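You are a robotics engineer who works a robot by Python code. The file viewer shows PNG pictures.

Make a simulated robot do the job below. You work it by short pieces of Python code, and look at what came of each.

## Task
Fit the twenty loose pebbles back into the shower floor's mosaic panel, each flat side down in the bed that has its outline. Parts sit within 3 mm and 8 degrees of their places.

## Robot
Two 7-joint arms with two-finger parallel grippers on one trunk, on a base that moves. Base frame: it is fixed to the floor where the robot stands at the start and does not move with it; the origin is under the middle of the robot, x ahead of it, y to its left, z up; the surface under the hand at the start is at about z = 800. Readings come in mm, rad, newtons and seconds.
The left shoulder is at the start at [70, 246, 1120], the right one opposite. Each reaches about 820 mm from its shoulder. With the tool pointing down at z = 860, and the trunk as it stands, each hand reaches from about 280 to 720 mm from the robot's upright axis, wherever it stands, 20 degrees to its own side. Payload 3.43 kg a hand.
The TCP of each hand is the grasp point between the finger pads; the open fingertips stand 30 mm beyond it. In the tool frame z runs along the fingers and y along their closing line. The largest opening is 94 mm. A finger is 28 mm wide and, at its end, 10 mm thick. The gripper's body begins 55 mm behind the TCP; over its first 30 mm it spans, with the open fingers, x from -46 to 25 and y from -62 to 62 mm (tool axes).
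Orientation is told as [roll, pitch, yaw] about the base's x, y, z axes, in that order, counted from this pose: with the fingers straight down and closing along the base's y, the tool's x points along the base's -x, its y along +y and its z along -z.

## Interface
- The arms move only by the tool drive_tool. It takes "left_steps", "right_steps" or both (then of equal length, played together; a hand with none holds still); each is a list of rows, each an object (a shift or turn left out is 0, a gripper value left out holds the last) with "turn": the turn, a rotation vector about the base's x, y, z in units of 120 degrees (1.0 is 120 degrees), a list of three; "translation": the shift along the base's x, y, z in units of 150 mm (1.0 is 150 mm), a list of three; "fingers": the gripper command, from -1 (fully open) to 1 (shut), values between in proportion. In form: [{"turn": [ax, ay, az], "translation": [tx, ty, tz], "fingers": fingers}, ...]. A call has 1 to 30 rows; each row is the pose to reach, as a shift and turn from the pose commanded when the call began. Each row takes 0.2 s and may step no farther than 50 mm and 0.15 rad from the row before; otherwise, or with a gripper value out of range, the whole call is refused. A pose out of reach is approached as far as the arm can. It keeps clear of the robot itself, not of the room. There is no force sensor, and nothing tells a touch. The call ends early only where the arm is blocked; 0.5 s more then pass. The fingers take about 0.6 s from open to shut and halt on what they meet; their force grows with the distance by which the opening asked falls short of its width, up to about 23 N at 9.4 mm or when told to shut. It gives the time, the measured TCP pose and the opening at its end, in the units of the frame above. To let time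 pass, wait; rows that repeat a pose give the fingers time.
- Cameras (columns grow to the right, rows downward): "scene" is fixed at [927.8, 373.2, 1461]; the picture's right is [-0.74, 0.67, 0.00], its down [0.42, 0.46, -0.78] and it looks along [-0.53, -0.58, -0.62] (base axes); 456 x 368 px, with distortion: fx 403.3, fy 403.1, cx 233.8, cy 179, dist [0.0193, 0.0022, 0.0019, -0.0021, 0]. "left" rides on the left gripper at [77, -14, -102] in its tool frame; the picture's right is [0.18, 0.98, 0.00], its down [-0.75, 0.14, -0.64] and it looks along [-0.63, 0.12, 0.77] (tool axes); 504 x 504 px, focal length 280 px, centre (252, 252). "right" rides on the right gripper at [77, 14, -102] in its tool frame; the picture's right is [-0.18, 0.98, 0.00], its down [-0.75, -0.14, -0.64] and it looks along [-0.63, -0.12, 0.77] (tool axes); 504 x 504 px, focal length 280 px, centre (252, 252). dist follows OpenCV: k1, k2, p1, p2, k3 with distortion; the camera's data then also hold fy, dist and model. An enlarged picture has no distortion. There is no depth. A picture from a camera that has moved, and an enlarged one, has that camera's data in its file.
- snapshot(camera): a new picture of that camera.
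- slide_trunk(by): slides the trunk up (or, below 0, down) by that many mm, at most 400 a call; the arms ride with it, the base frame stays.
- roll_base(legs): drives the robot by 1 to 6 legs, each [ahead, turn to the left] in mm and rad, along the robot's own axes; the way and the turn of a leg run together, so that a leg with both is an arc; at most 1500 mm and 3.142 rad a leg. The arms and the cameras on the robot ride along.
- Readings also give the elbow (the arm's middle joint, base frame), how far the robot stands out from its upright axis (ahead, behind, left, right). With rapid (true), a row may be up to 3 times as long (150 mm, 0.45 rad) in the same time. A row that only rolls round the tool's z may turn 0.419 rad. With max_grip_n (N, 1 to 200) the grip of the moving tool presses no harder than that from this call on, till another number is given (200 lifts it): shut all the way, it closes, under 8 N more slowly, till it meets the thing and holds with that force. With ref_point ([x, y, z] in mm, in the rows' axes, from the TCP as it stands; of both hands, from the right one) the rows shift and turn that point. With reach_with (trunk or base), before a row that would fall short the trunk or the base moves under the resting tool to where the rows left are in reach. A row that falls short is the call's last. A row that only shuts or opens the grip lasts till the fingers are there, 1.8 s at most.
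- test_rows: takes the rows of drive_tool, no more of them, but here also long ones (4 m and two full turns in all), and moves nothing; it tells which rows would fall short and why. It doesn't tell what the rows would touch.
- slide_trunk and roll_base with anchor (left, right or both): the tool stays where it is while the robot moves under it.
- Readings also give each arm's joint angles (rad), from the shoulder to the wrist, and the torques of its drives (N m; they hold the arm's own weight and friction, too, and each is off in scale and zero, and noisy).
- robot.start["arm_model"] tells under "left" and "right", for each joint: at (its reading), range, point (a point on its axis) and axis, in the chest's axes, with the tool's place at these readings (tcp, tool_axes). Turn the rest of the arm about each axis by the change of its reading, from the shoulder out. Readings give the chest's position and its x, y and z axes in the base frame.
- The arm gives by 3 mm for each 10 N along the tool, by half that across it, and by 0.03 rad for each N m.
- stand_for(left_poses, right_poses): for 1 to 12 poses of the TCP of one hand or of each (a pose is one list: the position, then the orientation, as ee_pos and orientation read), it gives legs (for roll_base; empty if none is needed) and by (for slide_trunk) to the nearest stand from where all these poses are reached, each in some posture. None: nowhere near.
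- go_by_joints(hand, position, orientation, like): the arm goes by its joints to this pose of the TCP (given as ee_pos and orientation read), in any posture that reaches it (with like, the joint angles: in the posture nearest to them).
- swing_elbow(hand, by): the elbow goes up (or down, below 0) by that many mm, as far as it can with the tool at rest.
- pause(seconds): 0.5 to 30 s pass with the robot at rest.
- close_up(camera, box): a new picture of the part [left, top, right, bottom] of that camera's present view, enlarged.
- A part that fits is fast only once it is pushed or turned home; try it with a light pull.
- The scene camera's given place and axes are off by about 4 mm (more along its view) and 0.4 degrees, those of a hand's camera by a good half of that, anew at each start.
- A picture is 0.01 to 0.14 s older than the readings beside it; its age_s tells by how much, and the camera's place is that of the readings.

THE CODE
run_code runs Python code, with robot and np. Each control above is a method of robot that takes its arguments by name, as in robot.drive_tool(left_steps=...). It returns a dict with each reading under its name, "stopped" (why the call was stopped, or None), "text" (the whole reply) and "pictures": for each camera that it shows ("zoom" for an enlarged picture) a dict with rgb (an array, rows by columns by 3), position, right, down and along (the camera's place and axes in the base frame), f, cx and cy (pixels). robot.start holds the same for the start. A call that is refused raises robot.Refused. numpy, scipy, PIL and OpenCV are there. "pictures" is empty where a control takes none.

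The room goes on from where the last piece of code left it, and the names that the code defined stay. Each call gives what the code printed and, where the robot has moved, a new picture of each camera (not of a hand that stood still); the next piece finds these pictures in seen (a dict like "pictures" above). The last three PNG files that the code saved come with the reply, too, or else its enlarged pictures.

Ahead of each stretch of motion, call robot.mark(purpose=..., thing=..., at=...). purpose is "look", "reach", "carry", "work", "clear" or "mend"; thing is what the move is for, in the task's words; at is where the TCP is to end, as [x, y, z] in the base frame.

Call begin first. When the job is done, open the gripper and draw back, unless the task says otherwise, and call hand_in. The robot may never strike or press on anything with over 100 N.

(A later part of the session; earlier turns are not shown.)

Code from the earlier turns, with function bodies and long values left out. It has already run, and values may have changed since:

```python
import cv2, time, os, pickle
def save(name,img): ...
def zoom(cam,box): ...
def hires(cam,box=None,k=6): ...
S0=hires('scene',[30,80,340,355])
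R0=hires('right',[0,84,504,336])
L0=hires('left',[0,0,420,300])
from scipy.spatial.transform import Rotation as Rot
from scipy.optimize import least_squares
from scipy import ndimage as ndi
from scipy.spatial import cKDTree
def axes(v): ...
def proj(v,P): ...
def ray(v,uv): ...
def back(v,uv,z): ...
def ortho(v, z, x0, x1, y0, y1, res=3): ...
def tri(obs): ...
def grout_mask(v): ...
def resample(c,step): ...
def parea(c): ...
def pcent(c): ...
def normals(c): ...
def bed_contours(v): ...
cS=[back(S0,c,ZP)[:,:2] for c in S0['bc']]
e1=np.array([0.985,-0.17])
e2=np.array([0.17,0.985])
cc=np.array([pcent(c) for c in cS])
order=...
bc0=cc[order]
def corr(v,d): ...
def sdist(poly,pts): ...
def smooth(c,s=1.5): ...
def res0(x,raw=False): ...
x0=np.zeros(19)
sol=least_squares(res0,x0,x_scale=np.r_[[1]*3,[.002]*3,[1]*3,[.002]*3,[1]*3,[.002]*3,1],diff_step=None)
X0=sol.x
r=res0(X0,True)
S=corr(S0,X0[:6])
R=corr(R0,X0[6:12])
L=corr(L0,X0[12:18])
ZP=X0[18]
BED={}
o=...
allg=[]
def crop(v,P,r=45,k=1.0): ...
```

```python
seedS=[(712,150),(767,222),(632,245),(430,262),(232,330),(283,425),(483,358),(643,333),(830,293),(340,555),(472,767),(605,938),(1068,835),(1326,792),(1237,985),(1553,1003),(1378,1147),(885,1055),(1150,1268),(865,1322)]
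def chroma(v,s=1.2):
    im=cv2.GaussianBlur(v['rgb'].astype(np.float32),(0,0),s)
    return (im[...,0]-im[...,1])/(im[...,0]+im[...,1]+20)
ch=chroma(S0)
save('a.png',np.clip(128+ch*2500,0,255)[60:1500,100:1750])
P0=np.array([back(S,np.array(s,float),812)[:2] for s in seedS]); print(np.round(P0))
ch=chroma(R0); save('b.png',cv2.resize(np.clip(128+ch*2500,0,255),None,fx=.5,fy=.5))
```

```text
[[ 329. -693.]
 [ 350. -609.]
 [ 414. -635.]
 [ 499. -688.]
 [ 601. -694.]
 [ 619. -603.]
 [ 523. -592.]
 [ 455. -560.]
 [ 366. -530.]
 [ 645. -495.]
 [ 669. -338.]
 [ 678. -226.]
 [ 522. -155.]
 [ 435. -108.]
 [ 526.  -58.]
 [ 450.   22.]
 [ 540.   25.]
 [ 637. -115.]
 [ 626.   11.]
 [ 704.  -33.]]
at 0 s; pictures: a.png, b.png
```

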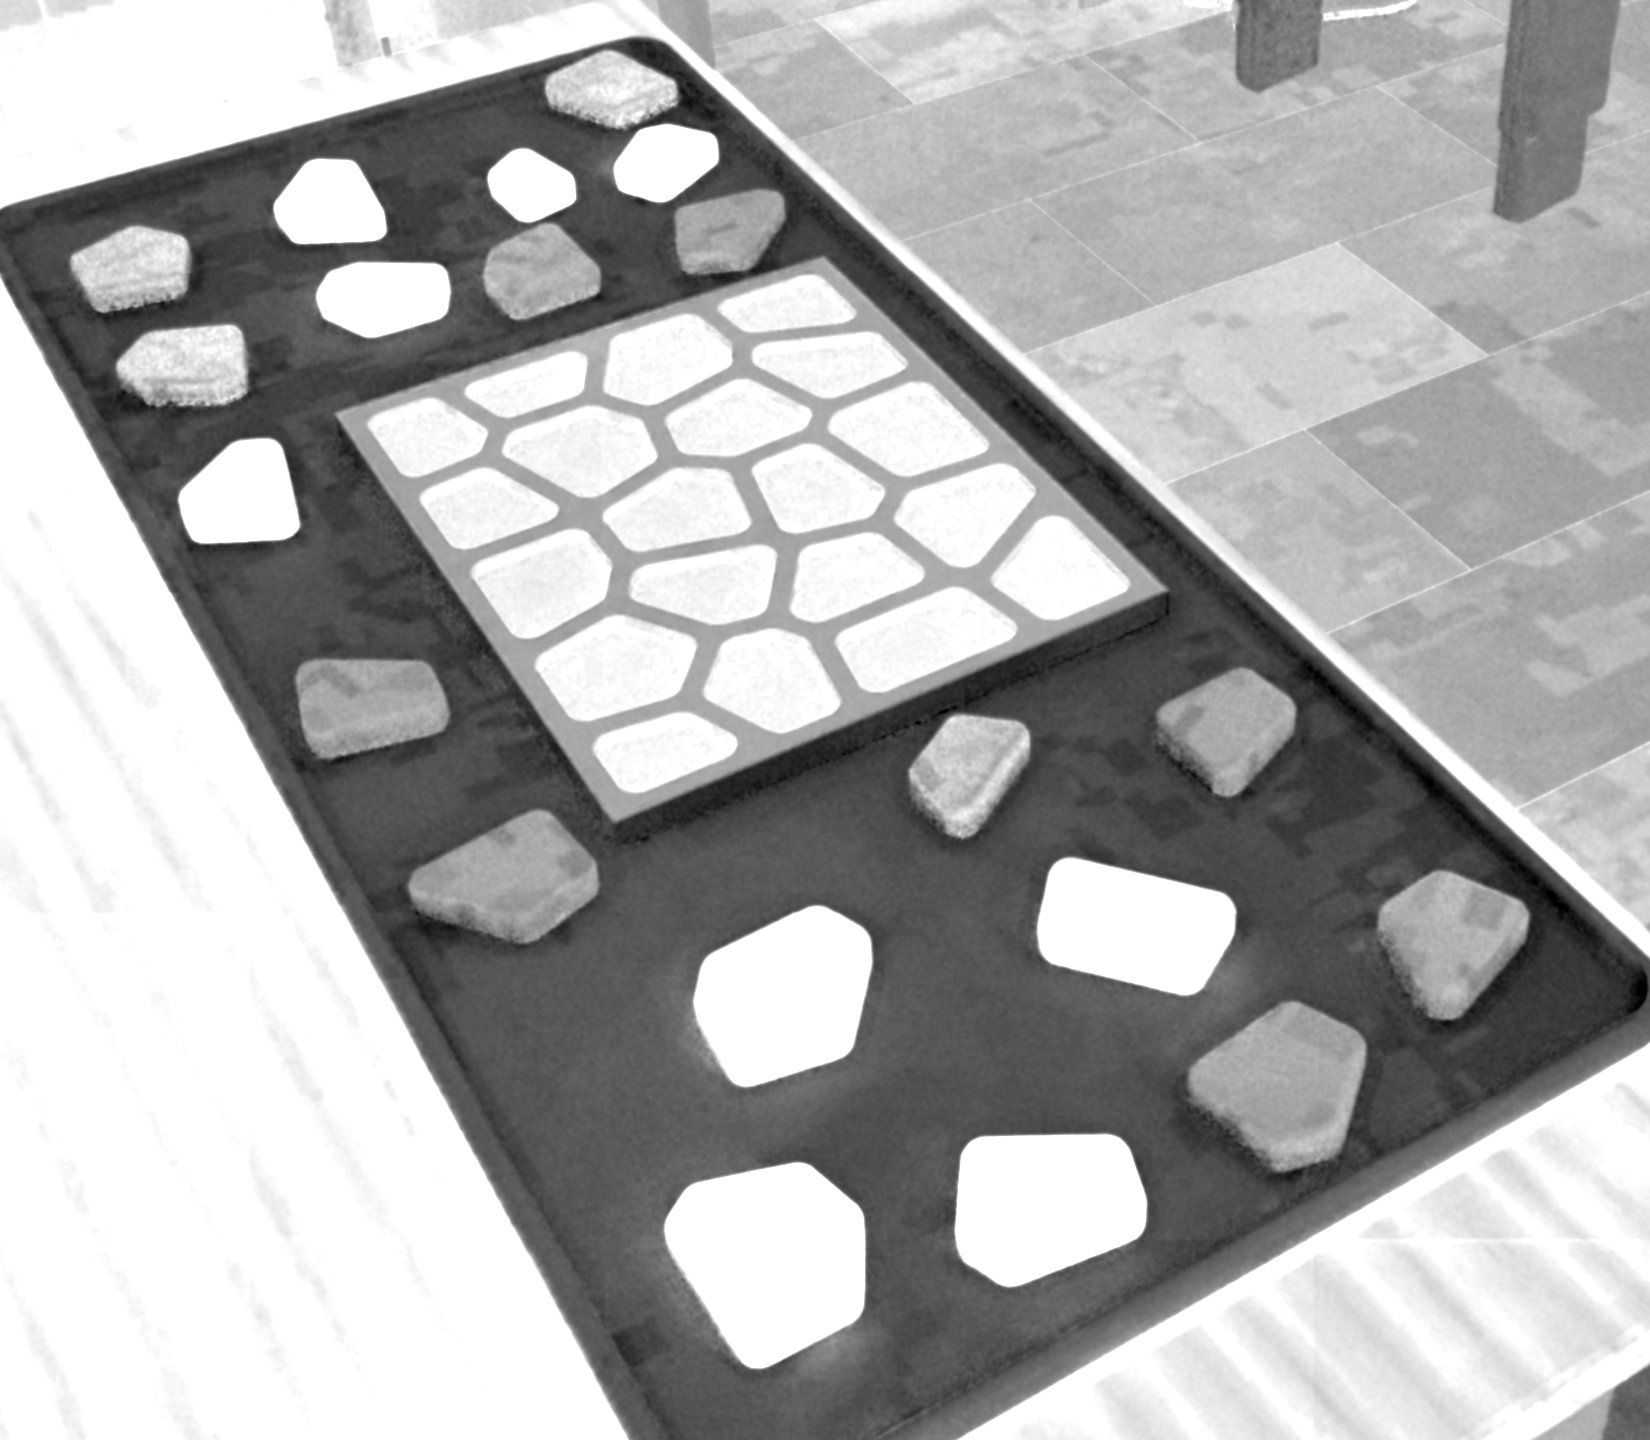

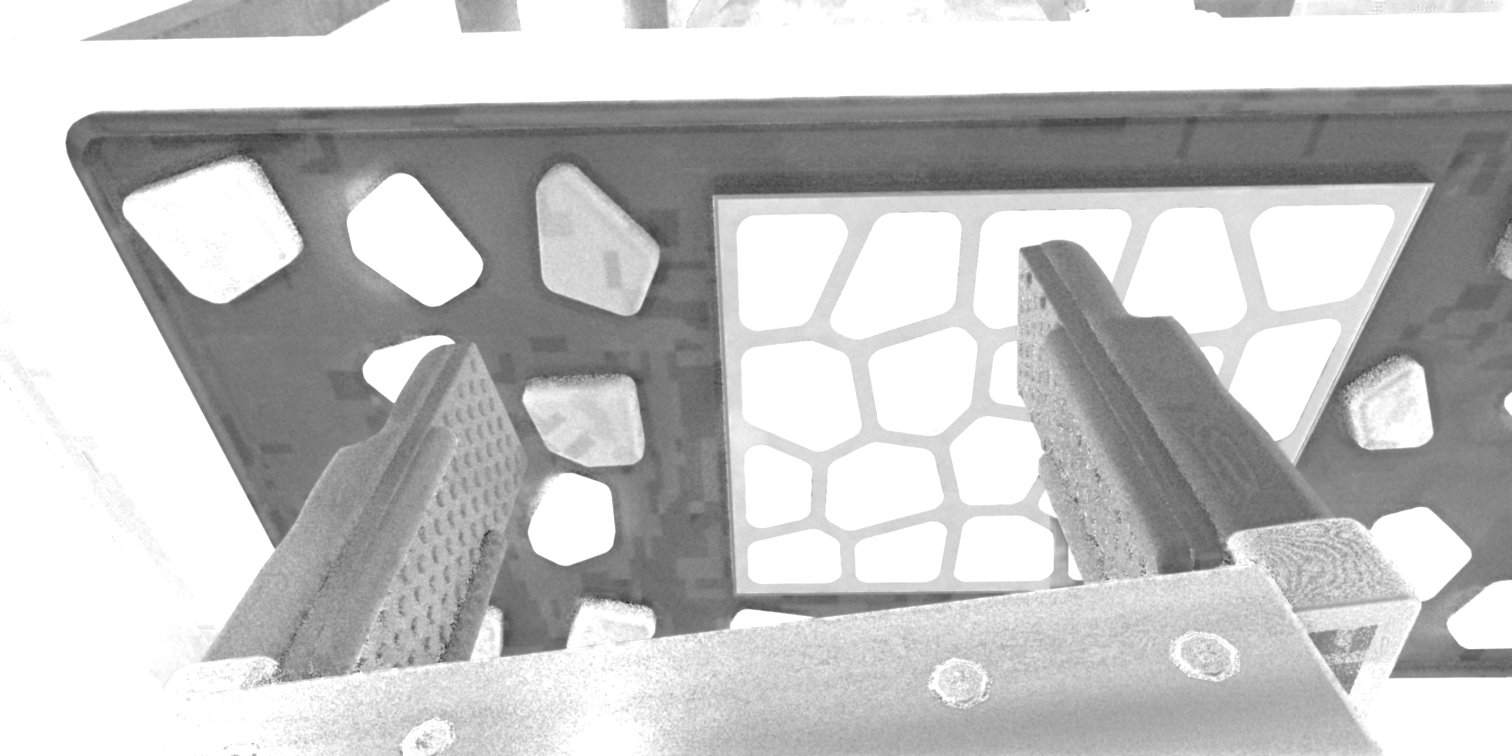

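```python
def refine_edge(v,c,rng=4,sg=0.8):
    im=cv2.GaussianBlur(v['rgb'].astype(np.float32),(0,0),sg)
    nn=normals(c); s=np.arange(-rng,rng+.01,0.25); P=c[:,None]+nn[:,None]*s[None,:,None]
    pr=np.stack([ndi.map_coordinates(im[...,j],[P[...,1],P[...,0]],order=1) for j in range(3)],-1)
    d=np.linalg.norm(np.gradient(pr,axis=1),axis=2); d=ndi.gaussian_filter1d(d,1.5,axis=1)
    i=d.argmax(1); ok=(i>0)&(i<len(s)-1)
    return c+nn*s[i][:,None],ok
def peb_contour(v,seed,ch,thr):
    m=ndi.binary_opening(ndi.binary_fill_holes(ch>thr),iterations=2) if False else (ch>thr)
    x,y=int(seed[0]),int(seed[1]); r=260
    y0,x0=max(0,y-r),max(0,x-r); sub=ndi.binary_opening(m[y0:y+r,x0:x+r],iterations=2)
    lab,n=ndi.label(sub); i=lab[y-y0,x-x0]
    if i==0: return None
    c=max(cv2.findContours((lab==i).astype(np.uint8),cv2.RETR_EXTERNAL,cv2.CHAIN_APPROX_NONE)[0],key=len)
    c=cv2.convexHull(c)[:,0].astype(float)+[x0,y0]
    c=resample(smooth(resample(c,1),2),4)
    c2,ok=refine_edge(v,c,5)
    return c2[ok]
chS=chroma(S0); S0['peb']={i:peb_contour(S0,s,chS,-0.008) for i,s in enumerate(seedS)}
chR=chroma(R0); chL=chroma(L0)
R0['peb']={i:peb_contour(R0,proj(R,np.r_[P0[i],812]),chR,0.012) for i in (0,1,6,8,12)}
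L0['peb']={i:peb_contour(L0,proj(L,np.r_[P0[i],812]),chL,0.022) for i in (13,14,15,16,17,18,19)}
def draw(im,c,col,r=1):
    for p in c: cv2.circle(im,(int(round(p[0])),int(round(p[1]))),r,col,-1)
for v,n in((S0,'a'),(R0,'b'),(L0,'c')):
    im=v['rgb'].copy()
    for i,c in v['peb'].items():
        if c is None: print(n,i,'none'); continue
        draw(im,c,(0,0,255)); cv2.putText(im,str(i),tuple(c.mean(0).astype(int).tolist()),0,1,(255,255,255),2)
    save(n+'.png',{'a':im[60:1500,100:1750],'b':im[250:1200,200:1400],'c':im[350:1700,1000:2050]}[n])
```

```text
at 0 s; pictures: a.png, b.png, c.png
```

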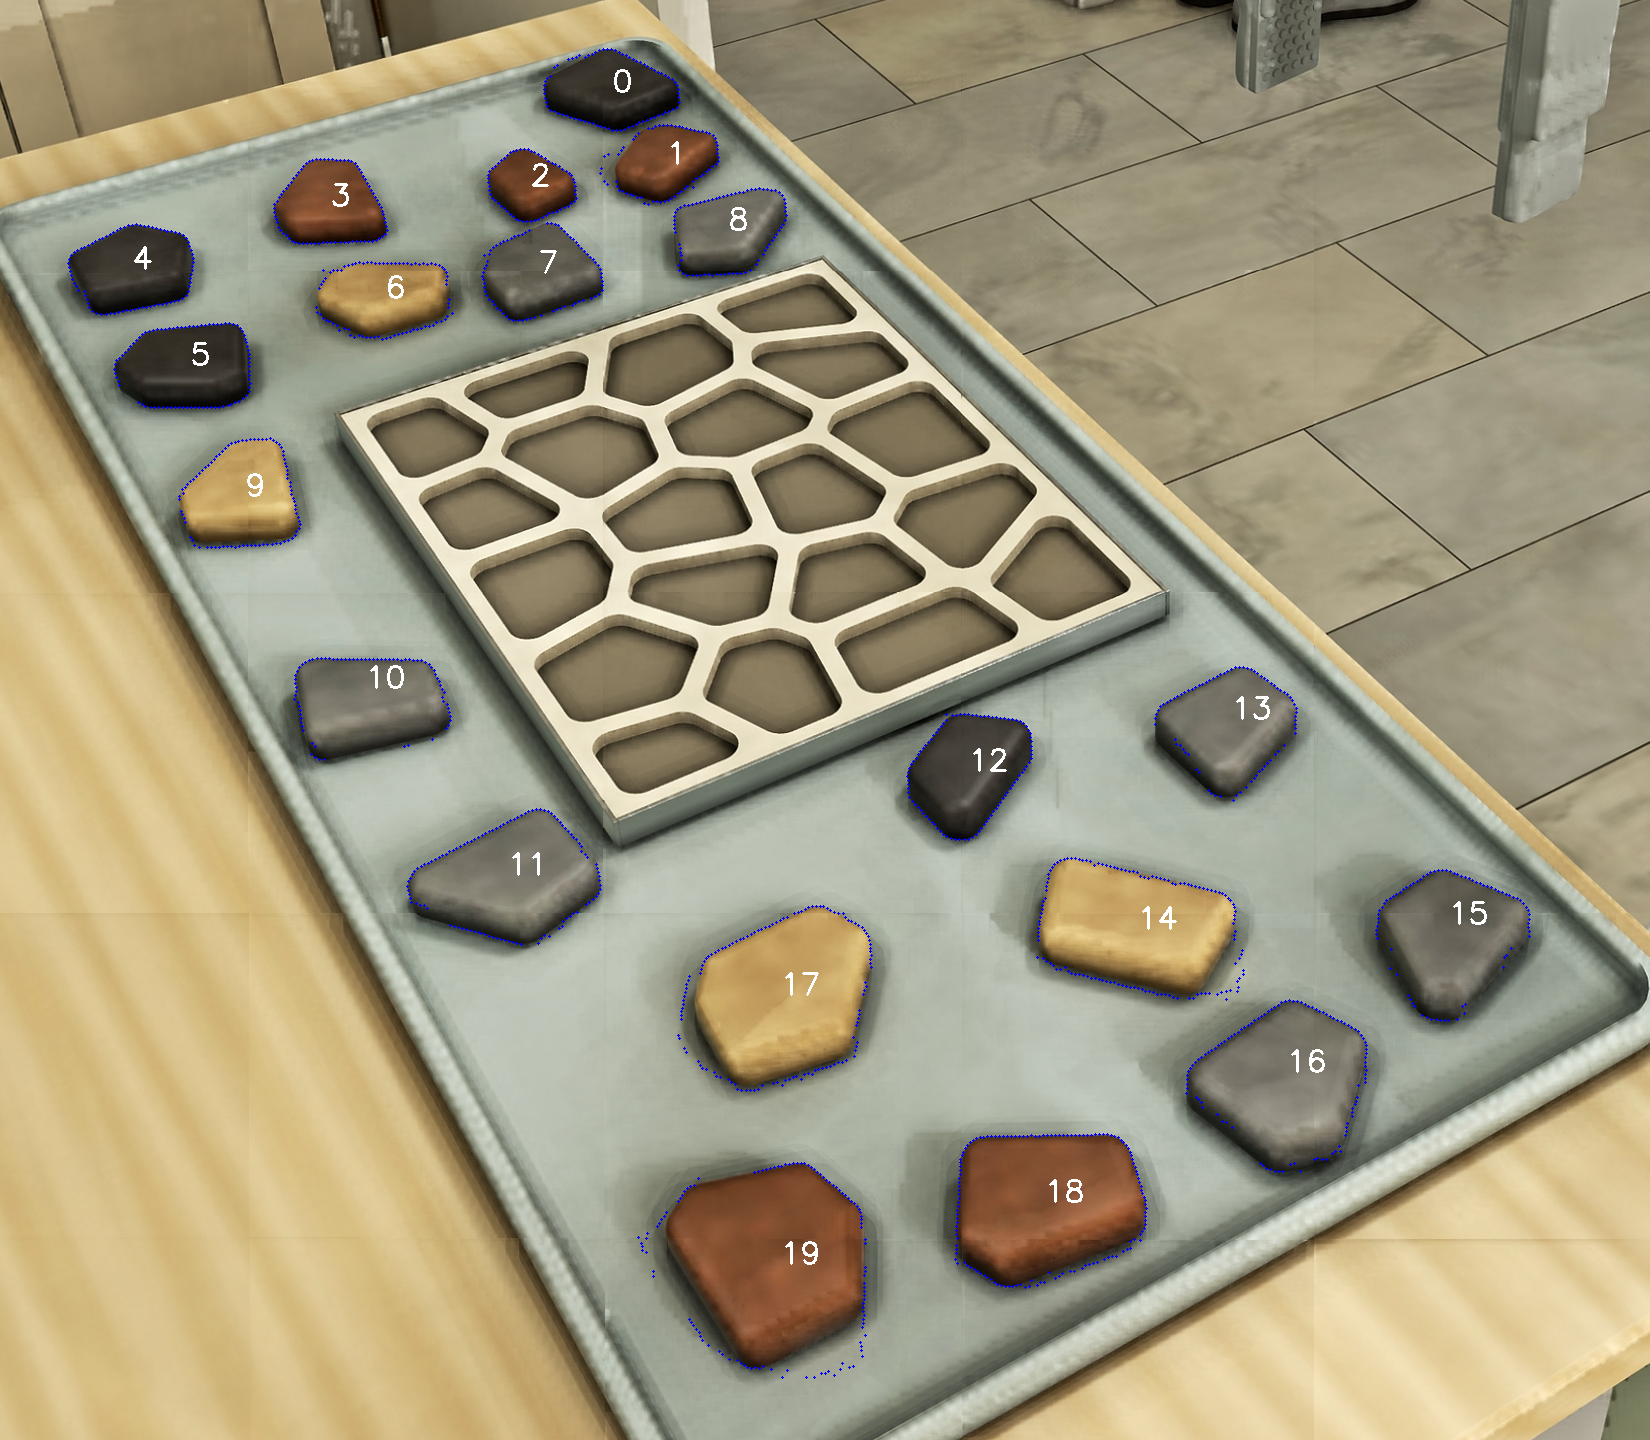

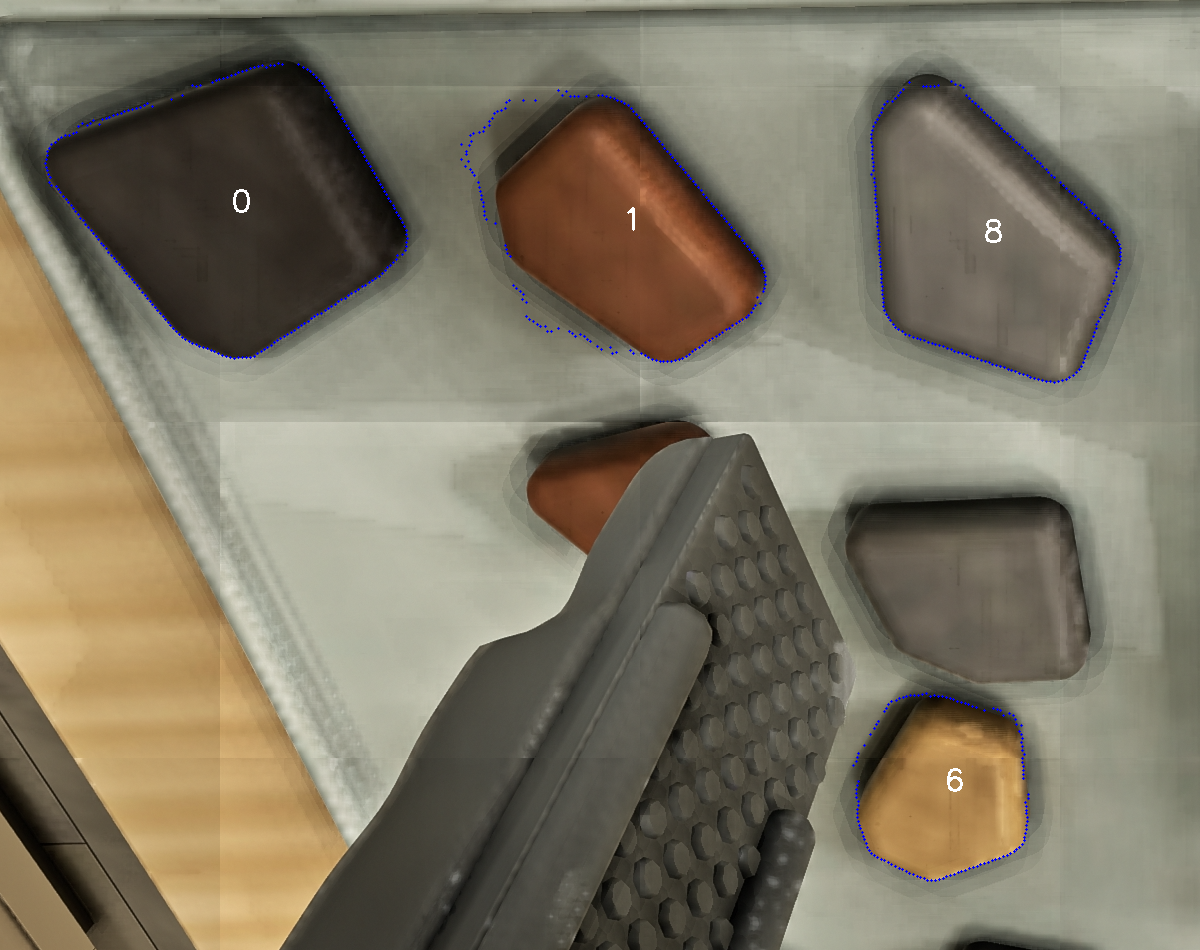

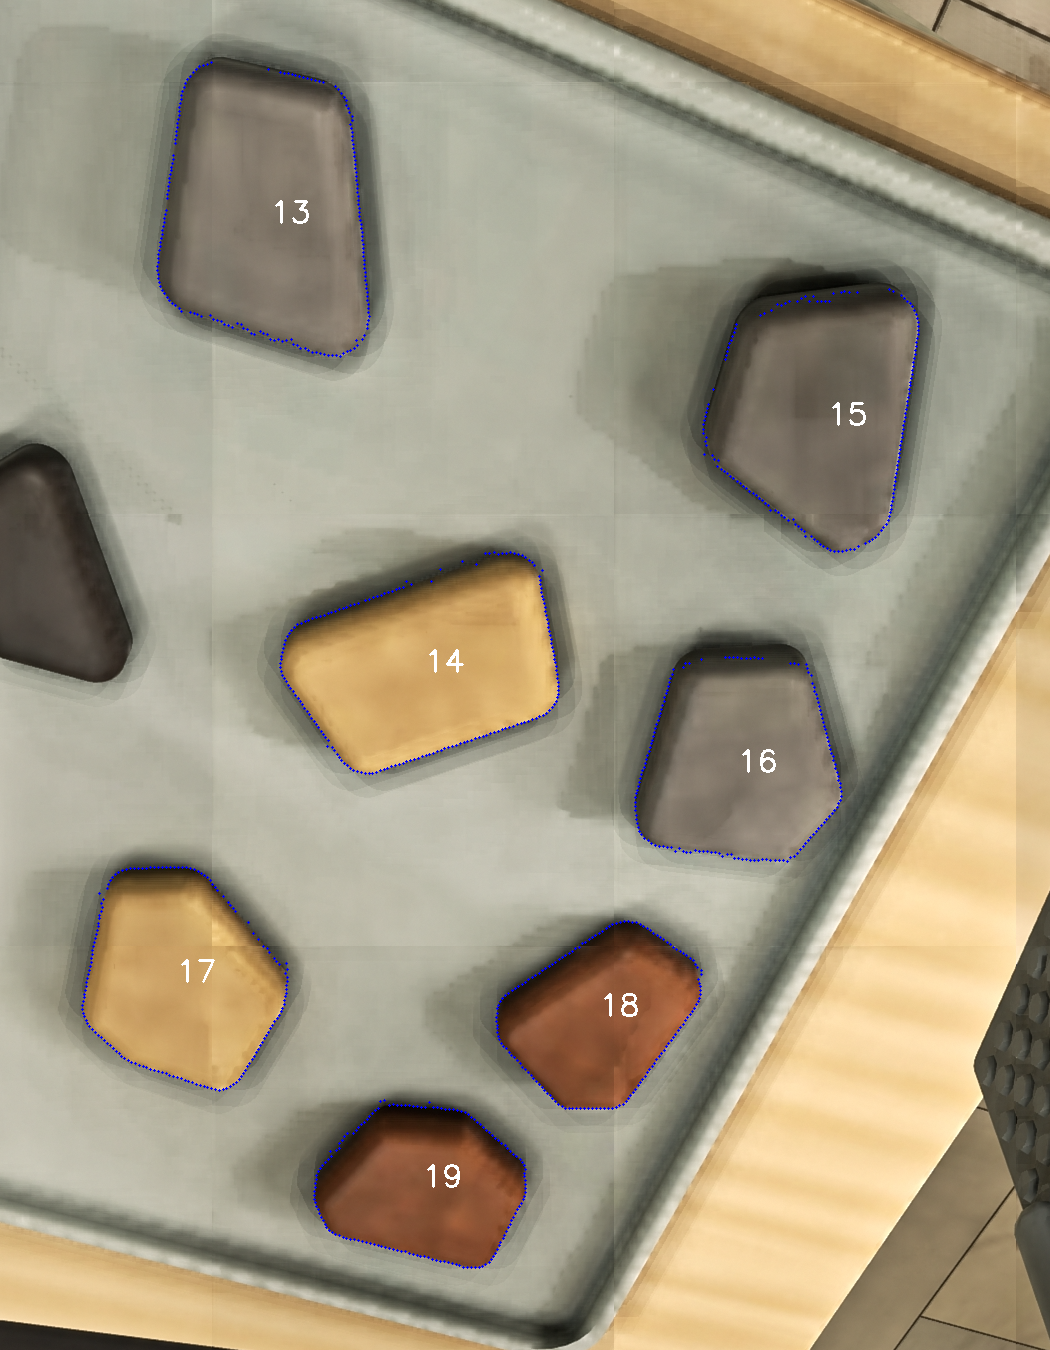

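```python
COL={i:'k' for i in(0,4,5,12)}; COL.update({i:'r' for i in(1,2,3,18,19)}); COL.update({i:'y' for i in(6,9,14,17)}); COL.update({i:'g' for i in(7,8,10,11,13,15,16)})
for v,vc,chv in((S0,S,chS),(R0,R,chR),(L0,L,chL)):
    for i in v['peb']:
        if COL[i] in'ry': v['peb'][i]=peb_contour(v,proj(vc,np.r_[P0[i],812]),chv,0.05 if COL[i]=='y' else 0.08)
BC={k:pcent(BED[k]) for k in BED}
BL={k:resample(smooth(BED[k],1.5),1.5)-BC[k] for k in BED}
BN={k:normals(BL[k]) for k in BED}
def R2(a): return np.array([[np.cos(a),-np.sin(a)],[np.sin(a),np.cos(a)]])
def model(k,prof,mirror=False):
    c,h,rh,rv,cb=prof
    rings=[(c+cb,0),(c,abs(cb)+0.01)]+[(c+rh*(1-np.cos(a)),h-rv+rv*np.sin(a)) for a in np.radians([0,25,50,70,90])]
    P=np.vstack([np.c_[BL[k]-BN[k]*o,np.full(len(BL[k]),z)] for o,z in rings])
    if mirror: P=P*[1,-1,1]
    return P
def place(P,x,y,a,z): return np.c_[P[:,:2]@R2(a).T+[x,y],P[:,2]+z]
def hull2(uv):
    i=cv2.convexHull(uv.astype(np.float32),returnPoints=False)[:,0]; h=uv[i]
    return h if parea(h)>0 else h[::-1]
def hdist(h,pts):
    e=np.roll(h,-1,0)-h; l=np.linalg.norm(e,axis=1); k=l>1e-6; n=np.stack([e[k,1],-e[k,0]],1)/l[k,None]
    return (pts@n.T-np.sum(h[k]*n,1)).max(1)
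def silres(v,P,pts):
    d=np.dot(P.mean(0)-v['position'],v['along'])
    return hdist(hull2(proj(v,P)),pts)*d/v['f']
prof=[1.5,18,4,4,0.5]; ZT=ZP-13
t=time.time()
cost=np.zeros((20,20,2)); best={}
for i in range(20):
    pts=S0['peb'][i][::3]
    for k in range(20):
        for mi in(0,1):
            M=model(k,prof,mi)[::2]
            cs=[]
            cen=pcent(hull2(pts)); 
            for a in np.radians(np.arange(0,360,10)):
                P=place(M,*P0[i],a,ZT); h=hull2(proj(S,P)); h=h+(cen-pcent(h))
                cs.append(np.mean(hdist(h,pts)**2))
            cs=np.array(cs); cost[i,k,mi]=cs.min(); best[i,k,mi]=np.radians(10*cs.argmin())
print(time.time()-t)
fit={}
for i in range(20):
    pts=S0['peb'][i]; cand=np.argsort(cost[i].ravel())[:6]; rs=[]
    for cnd in cand:
        k,mi=divmod(int(cnd),2); M=model(k,prof,mi)
        so=least_squares(lambda x:silres(S,place(M,x[0],x[1],x[2],ZT),pts)-x[3],[*P0[i],best[i,k,mi],0],x_scale=[1,1,.03,1],loss='soft_l1',f_scale=.5)
        rs.append((np.sqrt(np.mean(so.fun**2)+0.3*so.x[3]**2),k,mi,so.x))
    rs.sort(key=lambda r:r[0]); fit[i]=rs
    print(i,COL[i],[(round(r[0],2),r[1],r[2]) for r in rs[:4]],np.round(rs[0][3],2))
```

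```text
13.207481622695923
0 k [(np.float64(1.02), 17, 0), (np.float64(1.34), 2, 1), (np.float64(1.68), 14, 0), (np.float64(1.81), 10, 1)] [ 329.24 -694.88    0.27   -0.95]
1 r [(np.float64(0.73), 4, 0), (np.float64(1.03), 3, 1), (np.float64(1.11), 9, 1), (np.float64(1.38), 9, 0)] [ 350.6  -611.17    2.04   -0.92]
2 r [(np.float64(0.78), 0, 0), (np.float64(1.36), 0, 1), (np.float64(1.4), 9, 1), (np.float64(1.67), 9, 0)] [ 415.01 -637.      1.84   -0.81]
3 r [(np.float64(0.69), 16, 0), (np.float64(0.97), 6, 0), (np.float64(1.4), 7, 1), (np.float64(1.52), 18, 1)] [ 498.67 -687.8     0.95   -0.68]
4 k [(np.float64(0.97), 1, 0), (np.float64(1.19), 1, 1), (np.float64(1.36), 7, 0), (np.float64(1.53), 13, 0)] [ 599.12 -695.86    1.37   -1.05]
5 k [(np.float64(0.81), 13, 0), (np.float64(0.86), 12, 1), (np.float64(1.02), 7, 1), (np.float64(1.23), 6, 1)] [ 616.6  -600.6     5.66   -0.83]
6 y [(np.float64(0.7), 5, 0), (np.float64(0.93), 5, 1), (np.float64(1.37), 4, 1), (np.float64(1.42), 4, 0)] [ 522.09 -592.5     1.1    -0.48]
7 g [(np.float64(0.84), 2, 0), (np.float64(1.26), 2, 1), (np.float64(1.4), 15, 0), (np.float64(1.43), 7, 1)] [ 455.04 -563.34    3.18   -0.72]
8 g [(np.float64(0.86), 18, 0), (np.float64(1.25), 15, 1), (np.float64(1.33), 15, 0), (np.float64(1.5), 5, 1)] [ 366.08 -532.79    4.24   -1.06]
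9 y [(np.float64(0.41), 6, 0), (np.float64(1.02), 11, 1), (np.float64(1.27), 5, 1), (np.float64(1.41), 19, 1)] [ 643.09 -494.35    4.78   -0.08]
10 g [(np.float64(0.54), 19, 0), (np.float64(1.39), 6, 1), (np.float64(1.58), 3, 1), (np.float64(1.62), 4, 0)] [ 669.76 -341.      2.94    0.  ]
11 g [(np.float64(0.77), 15, 0), (np.float64(1.43), 11, 1), (np.float64(1.61), 15, 1), (np.float64(2.09), 19, 0)] [ 676.36 -224.11    1.69   -0.66]
12 k [(np.float64(0.51), 9, 0), (np.float64(0.75), 9, 1), (np.float64(1.58), 0, 1), (np.float64(1.63), 4, 0)] [ 520.7  -157.91    3.68   -0.42]
13 g [(np.float64(1.52), 3, 0), (np.float64(2.08), 11, 0), (np.float64(2.09), 19, 1), (np.float64(2.12), 11, 1)] [ 431.79 -109.19    4.76   -0.59]
14 y [(np.float64(0.48), 10, 1), (np.float64(0.51), 10, 0), (np.float64(2.28), 16, 0), (np.float64(2.69), 16, 1)] [527.89 -59.36   5.08  -0.21]
15 g [(np.float64(0.82), 11, 0), (np.float64(1.34), 15, 1), (np.float64(1.77), 6, 1), (np.float64(1.98), 3, 0)] [449.6   19.41   0.31  -0.54]
16 g [(np.float64(0.97), 7, 0), (np.float64(1.63), 13, 1), (np.float64(1.79), 2, 1), (np.float64(1.93), 12, 0)] [536.68  25.51   3.5   -0.53]
17 y [(np.float64(0.71), 14, 0), (np.float64(1.38), 14, 1), (np.float64(1.85), 8, 1), (np.float64(1.98), 2, 1)] [ 636.02 -115.24    2.96   -0.26]
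18 r [(np.float64(0.46), 12, 0), (np.float64(1.22), 12, 1), (np.float64(1.45), 6, 1), (np.float64(1.6), 7, 0)] [625.83   7.58   4.36  -0.28]
19 r [(np.float64(0.39), 8, 0), (np.float64(1.49), 8, 1), (np.float64(1.81), 17, 1), (np.float64(1.88), 17, 0)] [701.15 -33.36   5.98  -0.32]
at 0 s; pictures: none, as the robot has not moved
```

```python
MATCH={}; PP={}
for i in range(20):
    r=[r for r in fit[i] if r[2]==0][0]; MATCH[i]=r[1]; PP[i]=r[3][:3].copy()
print(sorted(MATCH.values())==list(range(20)))
def mrefine(v,P,rng=4,step=5):
    h=resample(hull2(proj(v,P)),step); H,W=v['rgb'].shape[:2]
    x0,y0=np.maximum(h.min(0).astype(int)-20,0); x1,y1=h.max(0).astype(int)+20
    c,ok=refine_edge({'rgb':v['rgb'][y0:y1,x0:x1]},h-[x0,y0],rng)
    return (c+[x0,y0])[ok]
from scipy.sparse import lil_matrix
def joint(prof,ZT,PP,HH,obs,it=30):
    x0=np.r_[prof[0],prof[2:],ZT,np.concatenate([np.r_[PP[i],HH[i]] for i in range(20)])]
    def f(x):
        out=[]
        for i in range(20):
            q=x[5+4*i:9+4*i]; P=place(model(MATCH[i],[x[0],q[3],x[1],x[2],x[3]]),q[0],q[1],q[2],x[4])
            for v,pts in obs[i]: out.append(silres(v,P,pts))
            out.append([(q[3]-np.mean(x[8::4]))*0.0])
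        return np.concatenate(out)
    ns=[sum(len(p) for v,p in obs[i])+1 for i in range(20)]
    J=lil_matrix((sum(ns),len(x0))); r=0
    for i,n in enumerate(ns): J[r:r+n,:5]=1; J[r:r+n,5+4*i:9+4*i]=1; r+=n
    so=least_squares(f,x0,jac_sparsity=J,loss='soft_l1',f_scale=.25,x_scale=np.r_[[1]*5,[1,1,.03,1]*20],max_nfev=it,diff_step=1e-5)
    r=0; rm=[]
    for n in ns: rm.append(np.median(np.abs(so.fun[r:r+n]))); r+=n
    return so.x,rm
obs={i:[(vc,v['peb'][i]) for v,vc in((S0,S),(R0,R),(L0,L)) if i in v['peb']] for i in range(20)}
t=time.time(); x,rm=joint(prof,ZT,PP,[18]*20,obs); print(time.time()-t)
print(x[:5]); print(np.c_[x[5:].reshape(20,4),rm,[len(obs[i]) for i in range(20)]])
```

```text
True
5.308269500732422
[  1.0025  10.8296   5.4336   0.9436 802.1339]
[[ 327.0577 -698.0598    0.2599   16.7396    0.1644    2.    ]
 [ 348.2926 -614.9595    2.0818   16.7294    0.1155    2.    ]
 [ 413.0611 -640.6041    1.8108   16.684     0.0718    1.    ]
 [ 497.5313 -691.3352    0.9371   16.9384    0.0651    1.    ]
 [ 598.0607 -700.1593    1.3633   16.5887    0.1014    1.    ]
 [ 615.9355 -604.3095    5.6626   16.934     0.0597    1.    ]
 [ 520.1535 -597.099     1.1199   16.9786    0.1651    2.    ]
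 [ 453.3468 -566.4528    3.182    16.6614    0.0777    1.    ]
 [ 364.4272 -536.1966    4.2664   16.8604    0.0684    2.    ]
 [ 642.639  -496.3635    4.7951   18.7394    0.1239    1.    ]
 [ 668.6458 -343.8339    2.9223   17.7076    0.066     1.    ]
 [ 675.6868 -226.4648    1.6888   16.7789    0.09      1.    ]
 [ 519.4294 -159.7001    3.6907   17.1381    0.1029    2.    ]
 [ 430.6581 -111.3234    4.7752   16.8975    0.1924    2.    ]
 [ 525.782   -61.5814    2.2548   16.6624    0.1015    2.    ]
 [ 447.9473   17.8753    0.3224   16.5889    0.206     2.    ]
 [ 535.8451   23.8285    3.5379   16.756     0.187     2.    ]
 [ 634.6854 -117.483     2.9641   16.9792    0.1101    2.    ]
 [ 624.6938    5.8189    4.3556   16.6156    0.1049    2.    ]
 [ 700.2058  -35.3651    5.9687   16.5822    0.1251    2.    ]]
at 0 s; pictures: none, as the robot has not moved
```

```python
XJ=x.copy()
Sfull=hires('scene',None,2); Rfull=hires('right',[0,0,504,252],3); Lfull=hires('left',None,2)
save('a.png',cv2.resize(Sfull['rgb'],None,fx=1.5,fy=1.5)); save('b.png',Rfull['rgb']); save('c.png',Lfull['rgb'])
```

```text
at 0 s; pictures: a.png, b.png, c.png
```

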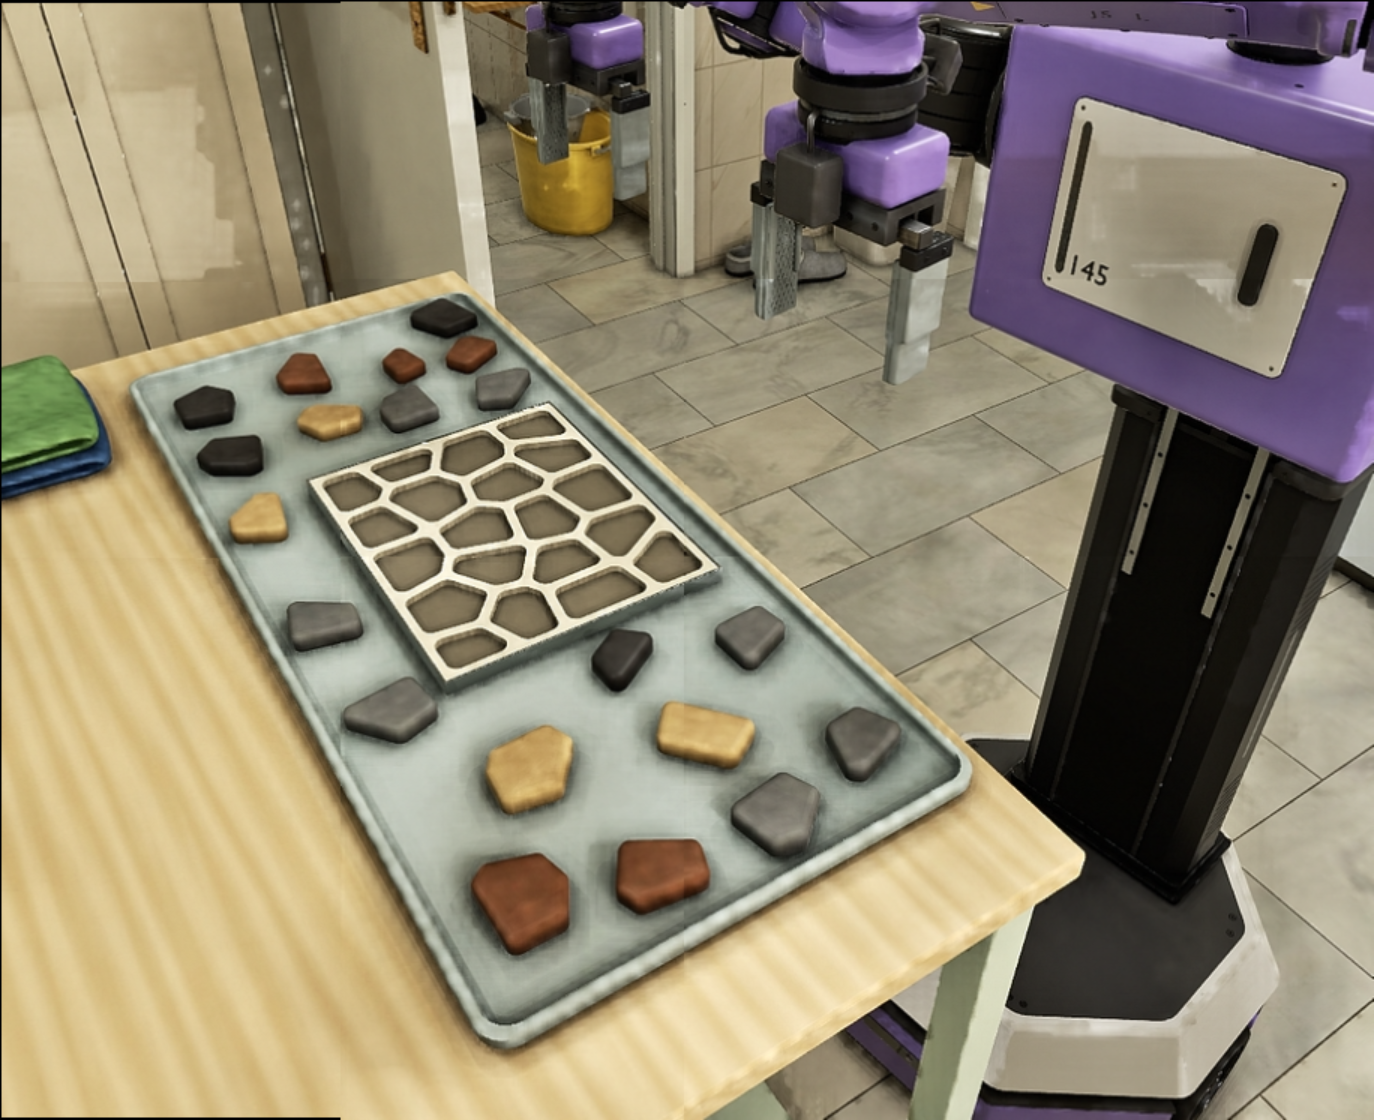

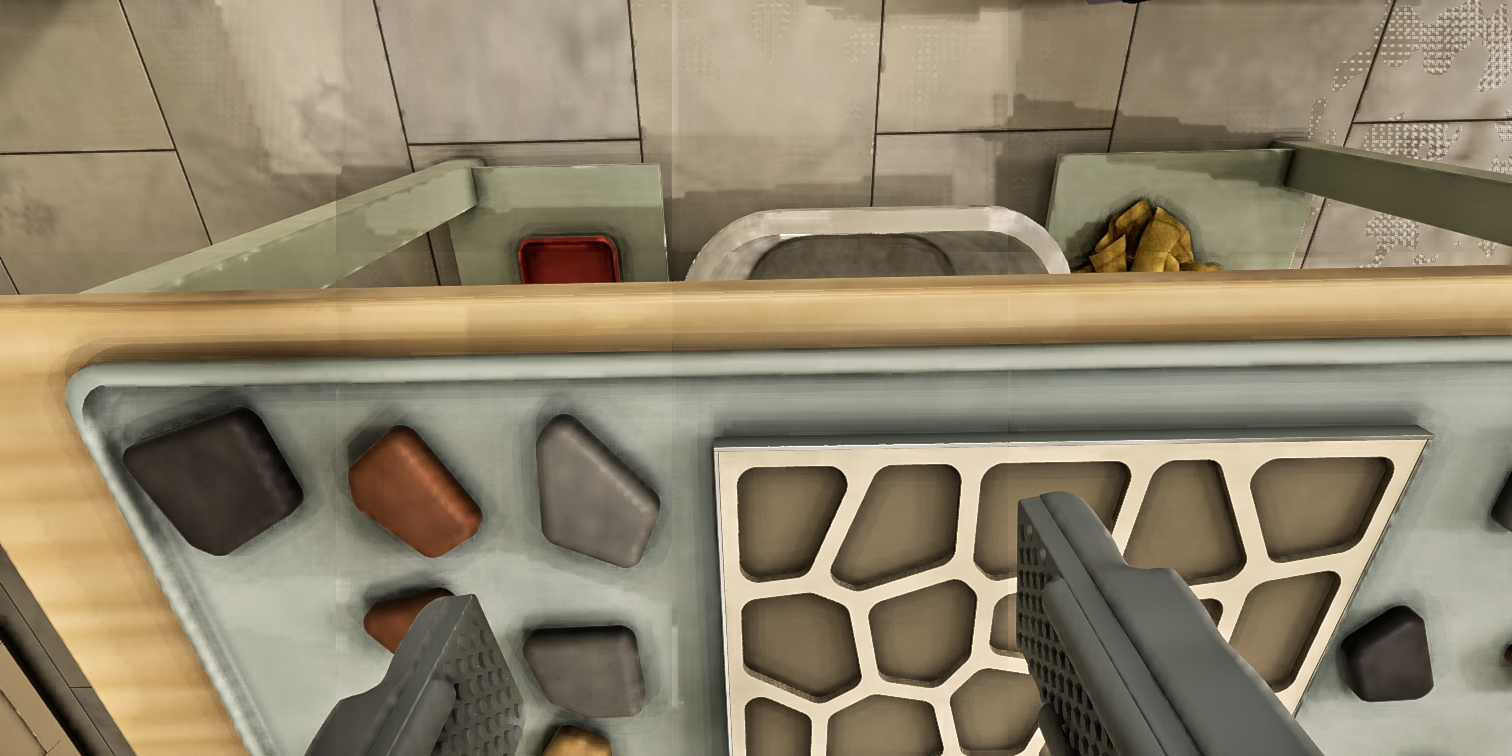

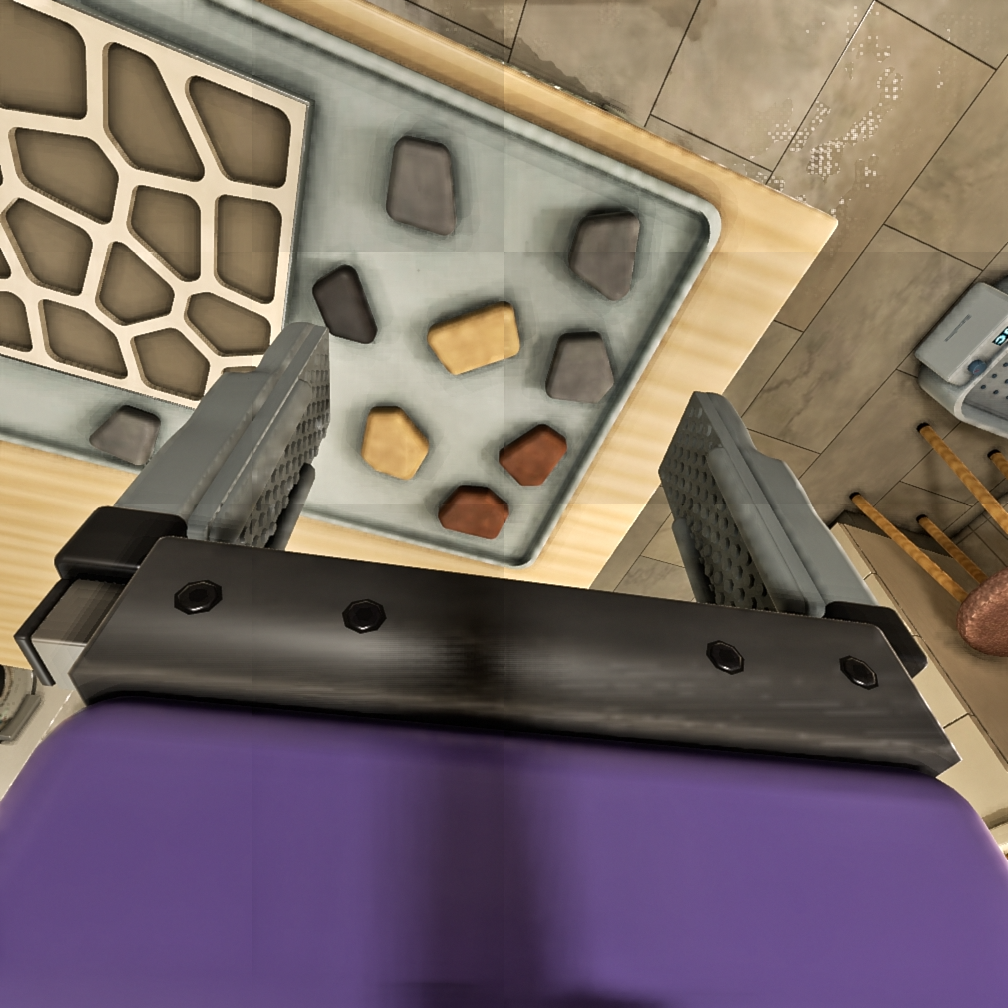

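```python
u=np.array([np.cos(-0.166),np.sin(-0.166)]); w=np.array([-u[1],u[0]])
def show(n,P): print(n,np.round(P), 'u,w',np.round([P[:2]@u,P[:2]@w]))
Rf=corr(Rfull,X0[6:12]); Sf=corr(Sfull,X0[:6])
for n,p,z in(('edge',(400,288),795),('edge',(1400,268),795),('footR',(470,160),0),('footL',(1290,141),0),('shelfR',(660,165),120),('shelfL',(1058,155),120),('tub',(870,207),200),('tub',(870,207),300),('basecorner',(1130,2),50)):
    show(n,back(Rf,np.array(p,float),z))
for n,p,z in(('tablecorner',(1083,855),799),('tablecorner',(455,272),799),('base',(848,1030),60),('base',(848,1030),150),('base',(912,1093),60),('base',(1278,975),200),('base',(1215,1095),200),('base',(985,1085),200),('chest',(972,315),950)):
    show(n,back(Sf,np.array(p,float)/1.5,z))
pos=[[*PP[i][:2],840,0,0,0] for i in (0,4,11,19,15,10)]+[[*BC[k],850,0,0,0] for k in(0,4,15,19)]
print(robot.stand_for(right_poses=pos))
print(robot.stand_for(right_poses=[[*PP[i][:2],840,0,0,0] for i in (0,4,9)]+pos[6:],left_poses=[[*PP[i][:2],840,0,0,0] for i in (11,19,15)]+pos[6:]))
```

```text
edge [ 271. -590.  795.] u,w [ 365. -537.]
edge [ 335. -199.  795.] u,w [ 364. -141.]
footR [ 262. -778.    0.] u,w [ 387. -724.]
footL [411. 138.   0.] u,w [383. 204.]
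shelfR [ 297. -552.  120.] u,w [ 385. -495.]
shelfL [ 362. -150.  120.] u,w [382. -88.]
tub [ 361. -350.  200.] u,w [ 414. -286.]
tub [ 347. -359.  300.] u,w [ 402. -296.]
basecorner [257. -67.  50.] u,w [264. -24.]
tablecorner [407. 177. 799.] u,w [372. 241.]
tablecorner [ 245. -800.  799.] u,w [ 374. -748.]
base [256. -85.  60.] u,w [267. -42.]
base [299. -56. 150.] u,w [305.  -6.]
base [259.  18.  60.] u,w [253.  61.]
base [-91. 246. 200.] u,w [-130.  227.]
base [ 91. 270. 200.] u,w [ 46. 281.]
base [262. 100. 200.] u,w [242. 142.]
chest [ 116. -167.  950.] u,w [ 142. -145.]
{'stopped': None, 'text': 'legs: [[0.0, -1.107], [167.7, 0.0], [0.0, 1.63]]\nby: 100.0', 'legs': [[0.0, -1.107], [167.7, 0.0], [0.0, 1.63]], 'by': 100.0, 'pictures': {}}
{'stopped': None, 'text': 'legs: None\nby: None', 'legs': None, 'by': None, 'pictures': {}}
at 0 s; pictures: scene
```

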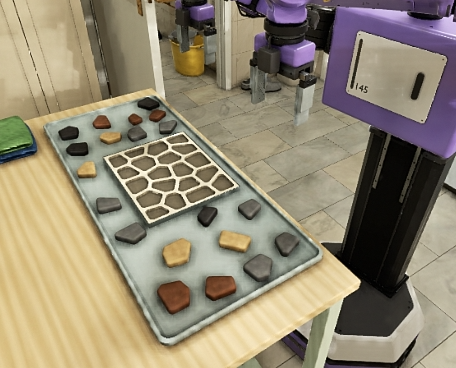

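```python
def toolR(o):
    return Rot.from_euler('xyz',o).as_matrix()@np.diag([-1.,1,-1])
def tool_view(v,pos,o):
    Rm=toolR(o); w_=dict(v); w_['position']=Rm.T@(v['position']-np.array(pos))
    for k in('right','down','along'): w_[k]=Rm.T@v[k]
    return w_
RT=tool_view(R0,robot.start['right_ee_pos'],robot.start['right_orientation'])
print({k:RT[k] for k in('position','right','down','along')})
im=R0['rgb'].copy()
for y in(-47,47):
    for pts in([[14,y,30],[-14,y,30]],[[14,y,30],[14,y,-20]],[[-14,y,30],[-14,y,-20]],[[14,y,30],[14,y*57/47,30]],[[14,y*57/47,30],[14,y*57/47,10]]):
        a,b=proj(RT,np.array(pts,float)); cv2.line(im,tuple(a.astype(int).tolist()),tuple(b.astype(int).tolist()),(255,0,0),1)
save('a.png',np.hstack([cv2.resize(im[620:1120,640:1140],None,fx=2,fy=2,interpolation=cv2.INTER_CUBIC),cv2.resize(im[420:920,1950:2450],None,fx=2,fy=2,interpolation=cv2.INTER_CUBIC)]))
Sg=hires('scene',[240,20,325,135]); save('b.png',cv2.resize(Sg['rgb'],None,fx=2,fy=2,interpolation=cv2.INTER_CUBIC))
im=S0['rgb'].copy()
for k in BED:
    for dz,col in((0,(255,0,0)),(6,(0,0,255))):
        draw(im,proj(S,np.c_[BED[k][::4],np.full(len(BED[k][::4]),ZP-dz)]),col,0)
save('c.png',cv2.resize(im[560:880,620:1150],None,fx=3,fy=3,interpolation=cv2.INTER_NEAREST))
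```

```text
{'position': array([  76.8731,   12.5508, -101.6022]), 'right': array([-0.1834,  0.983 , -0.0019]), 'down': array([-0.7534, -0.1417, -0.6422]), 'along': array([-0.6315, -0.1163,  0.7666])}
at 0 s; pictures: a.png, b.png, c.png
```

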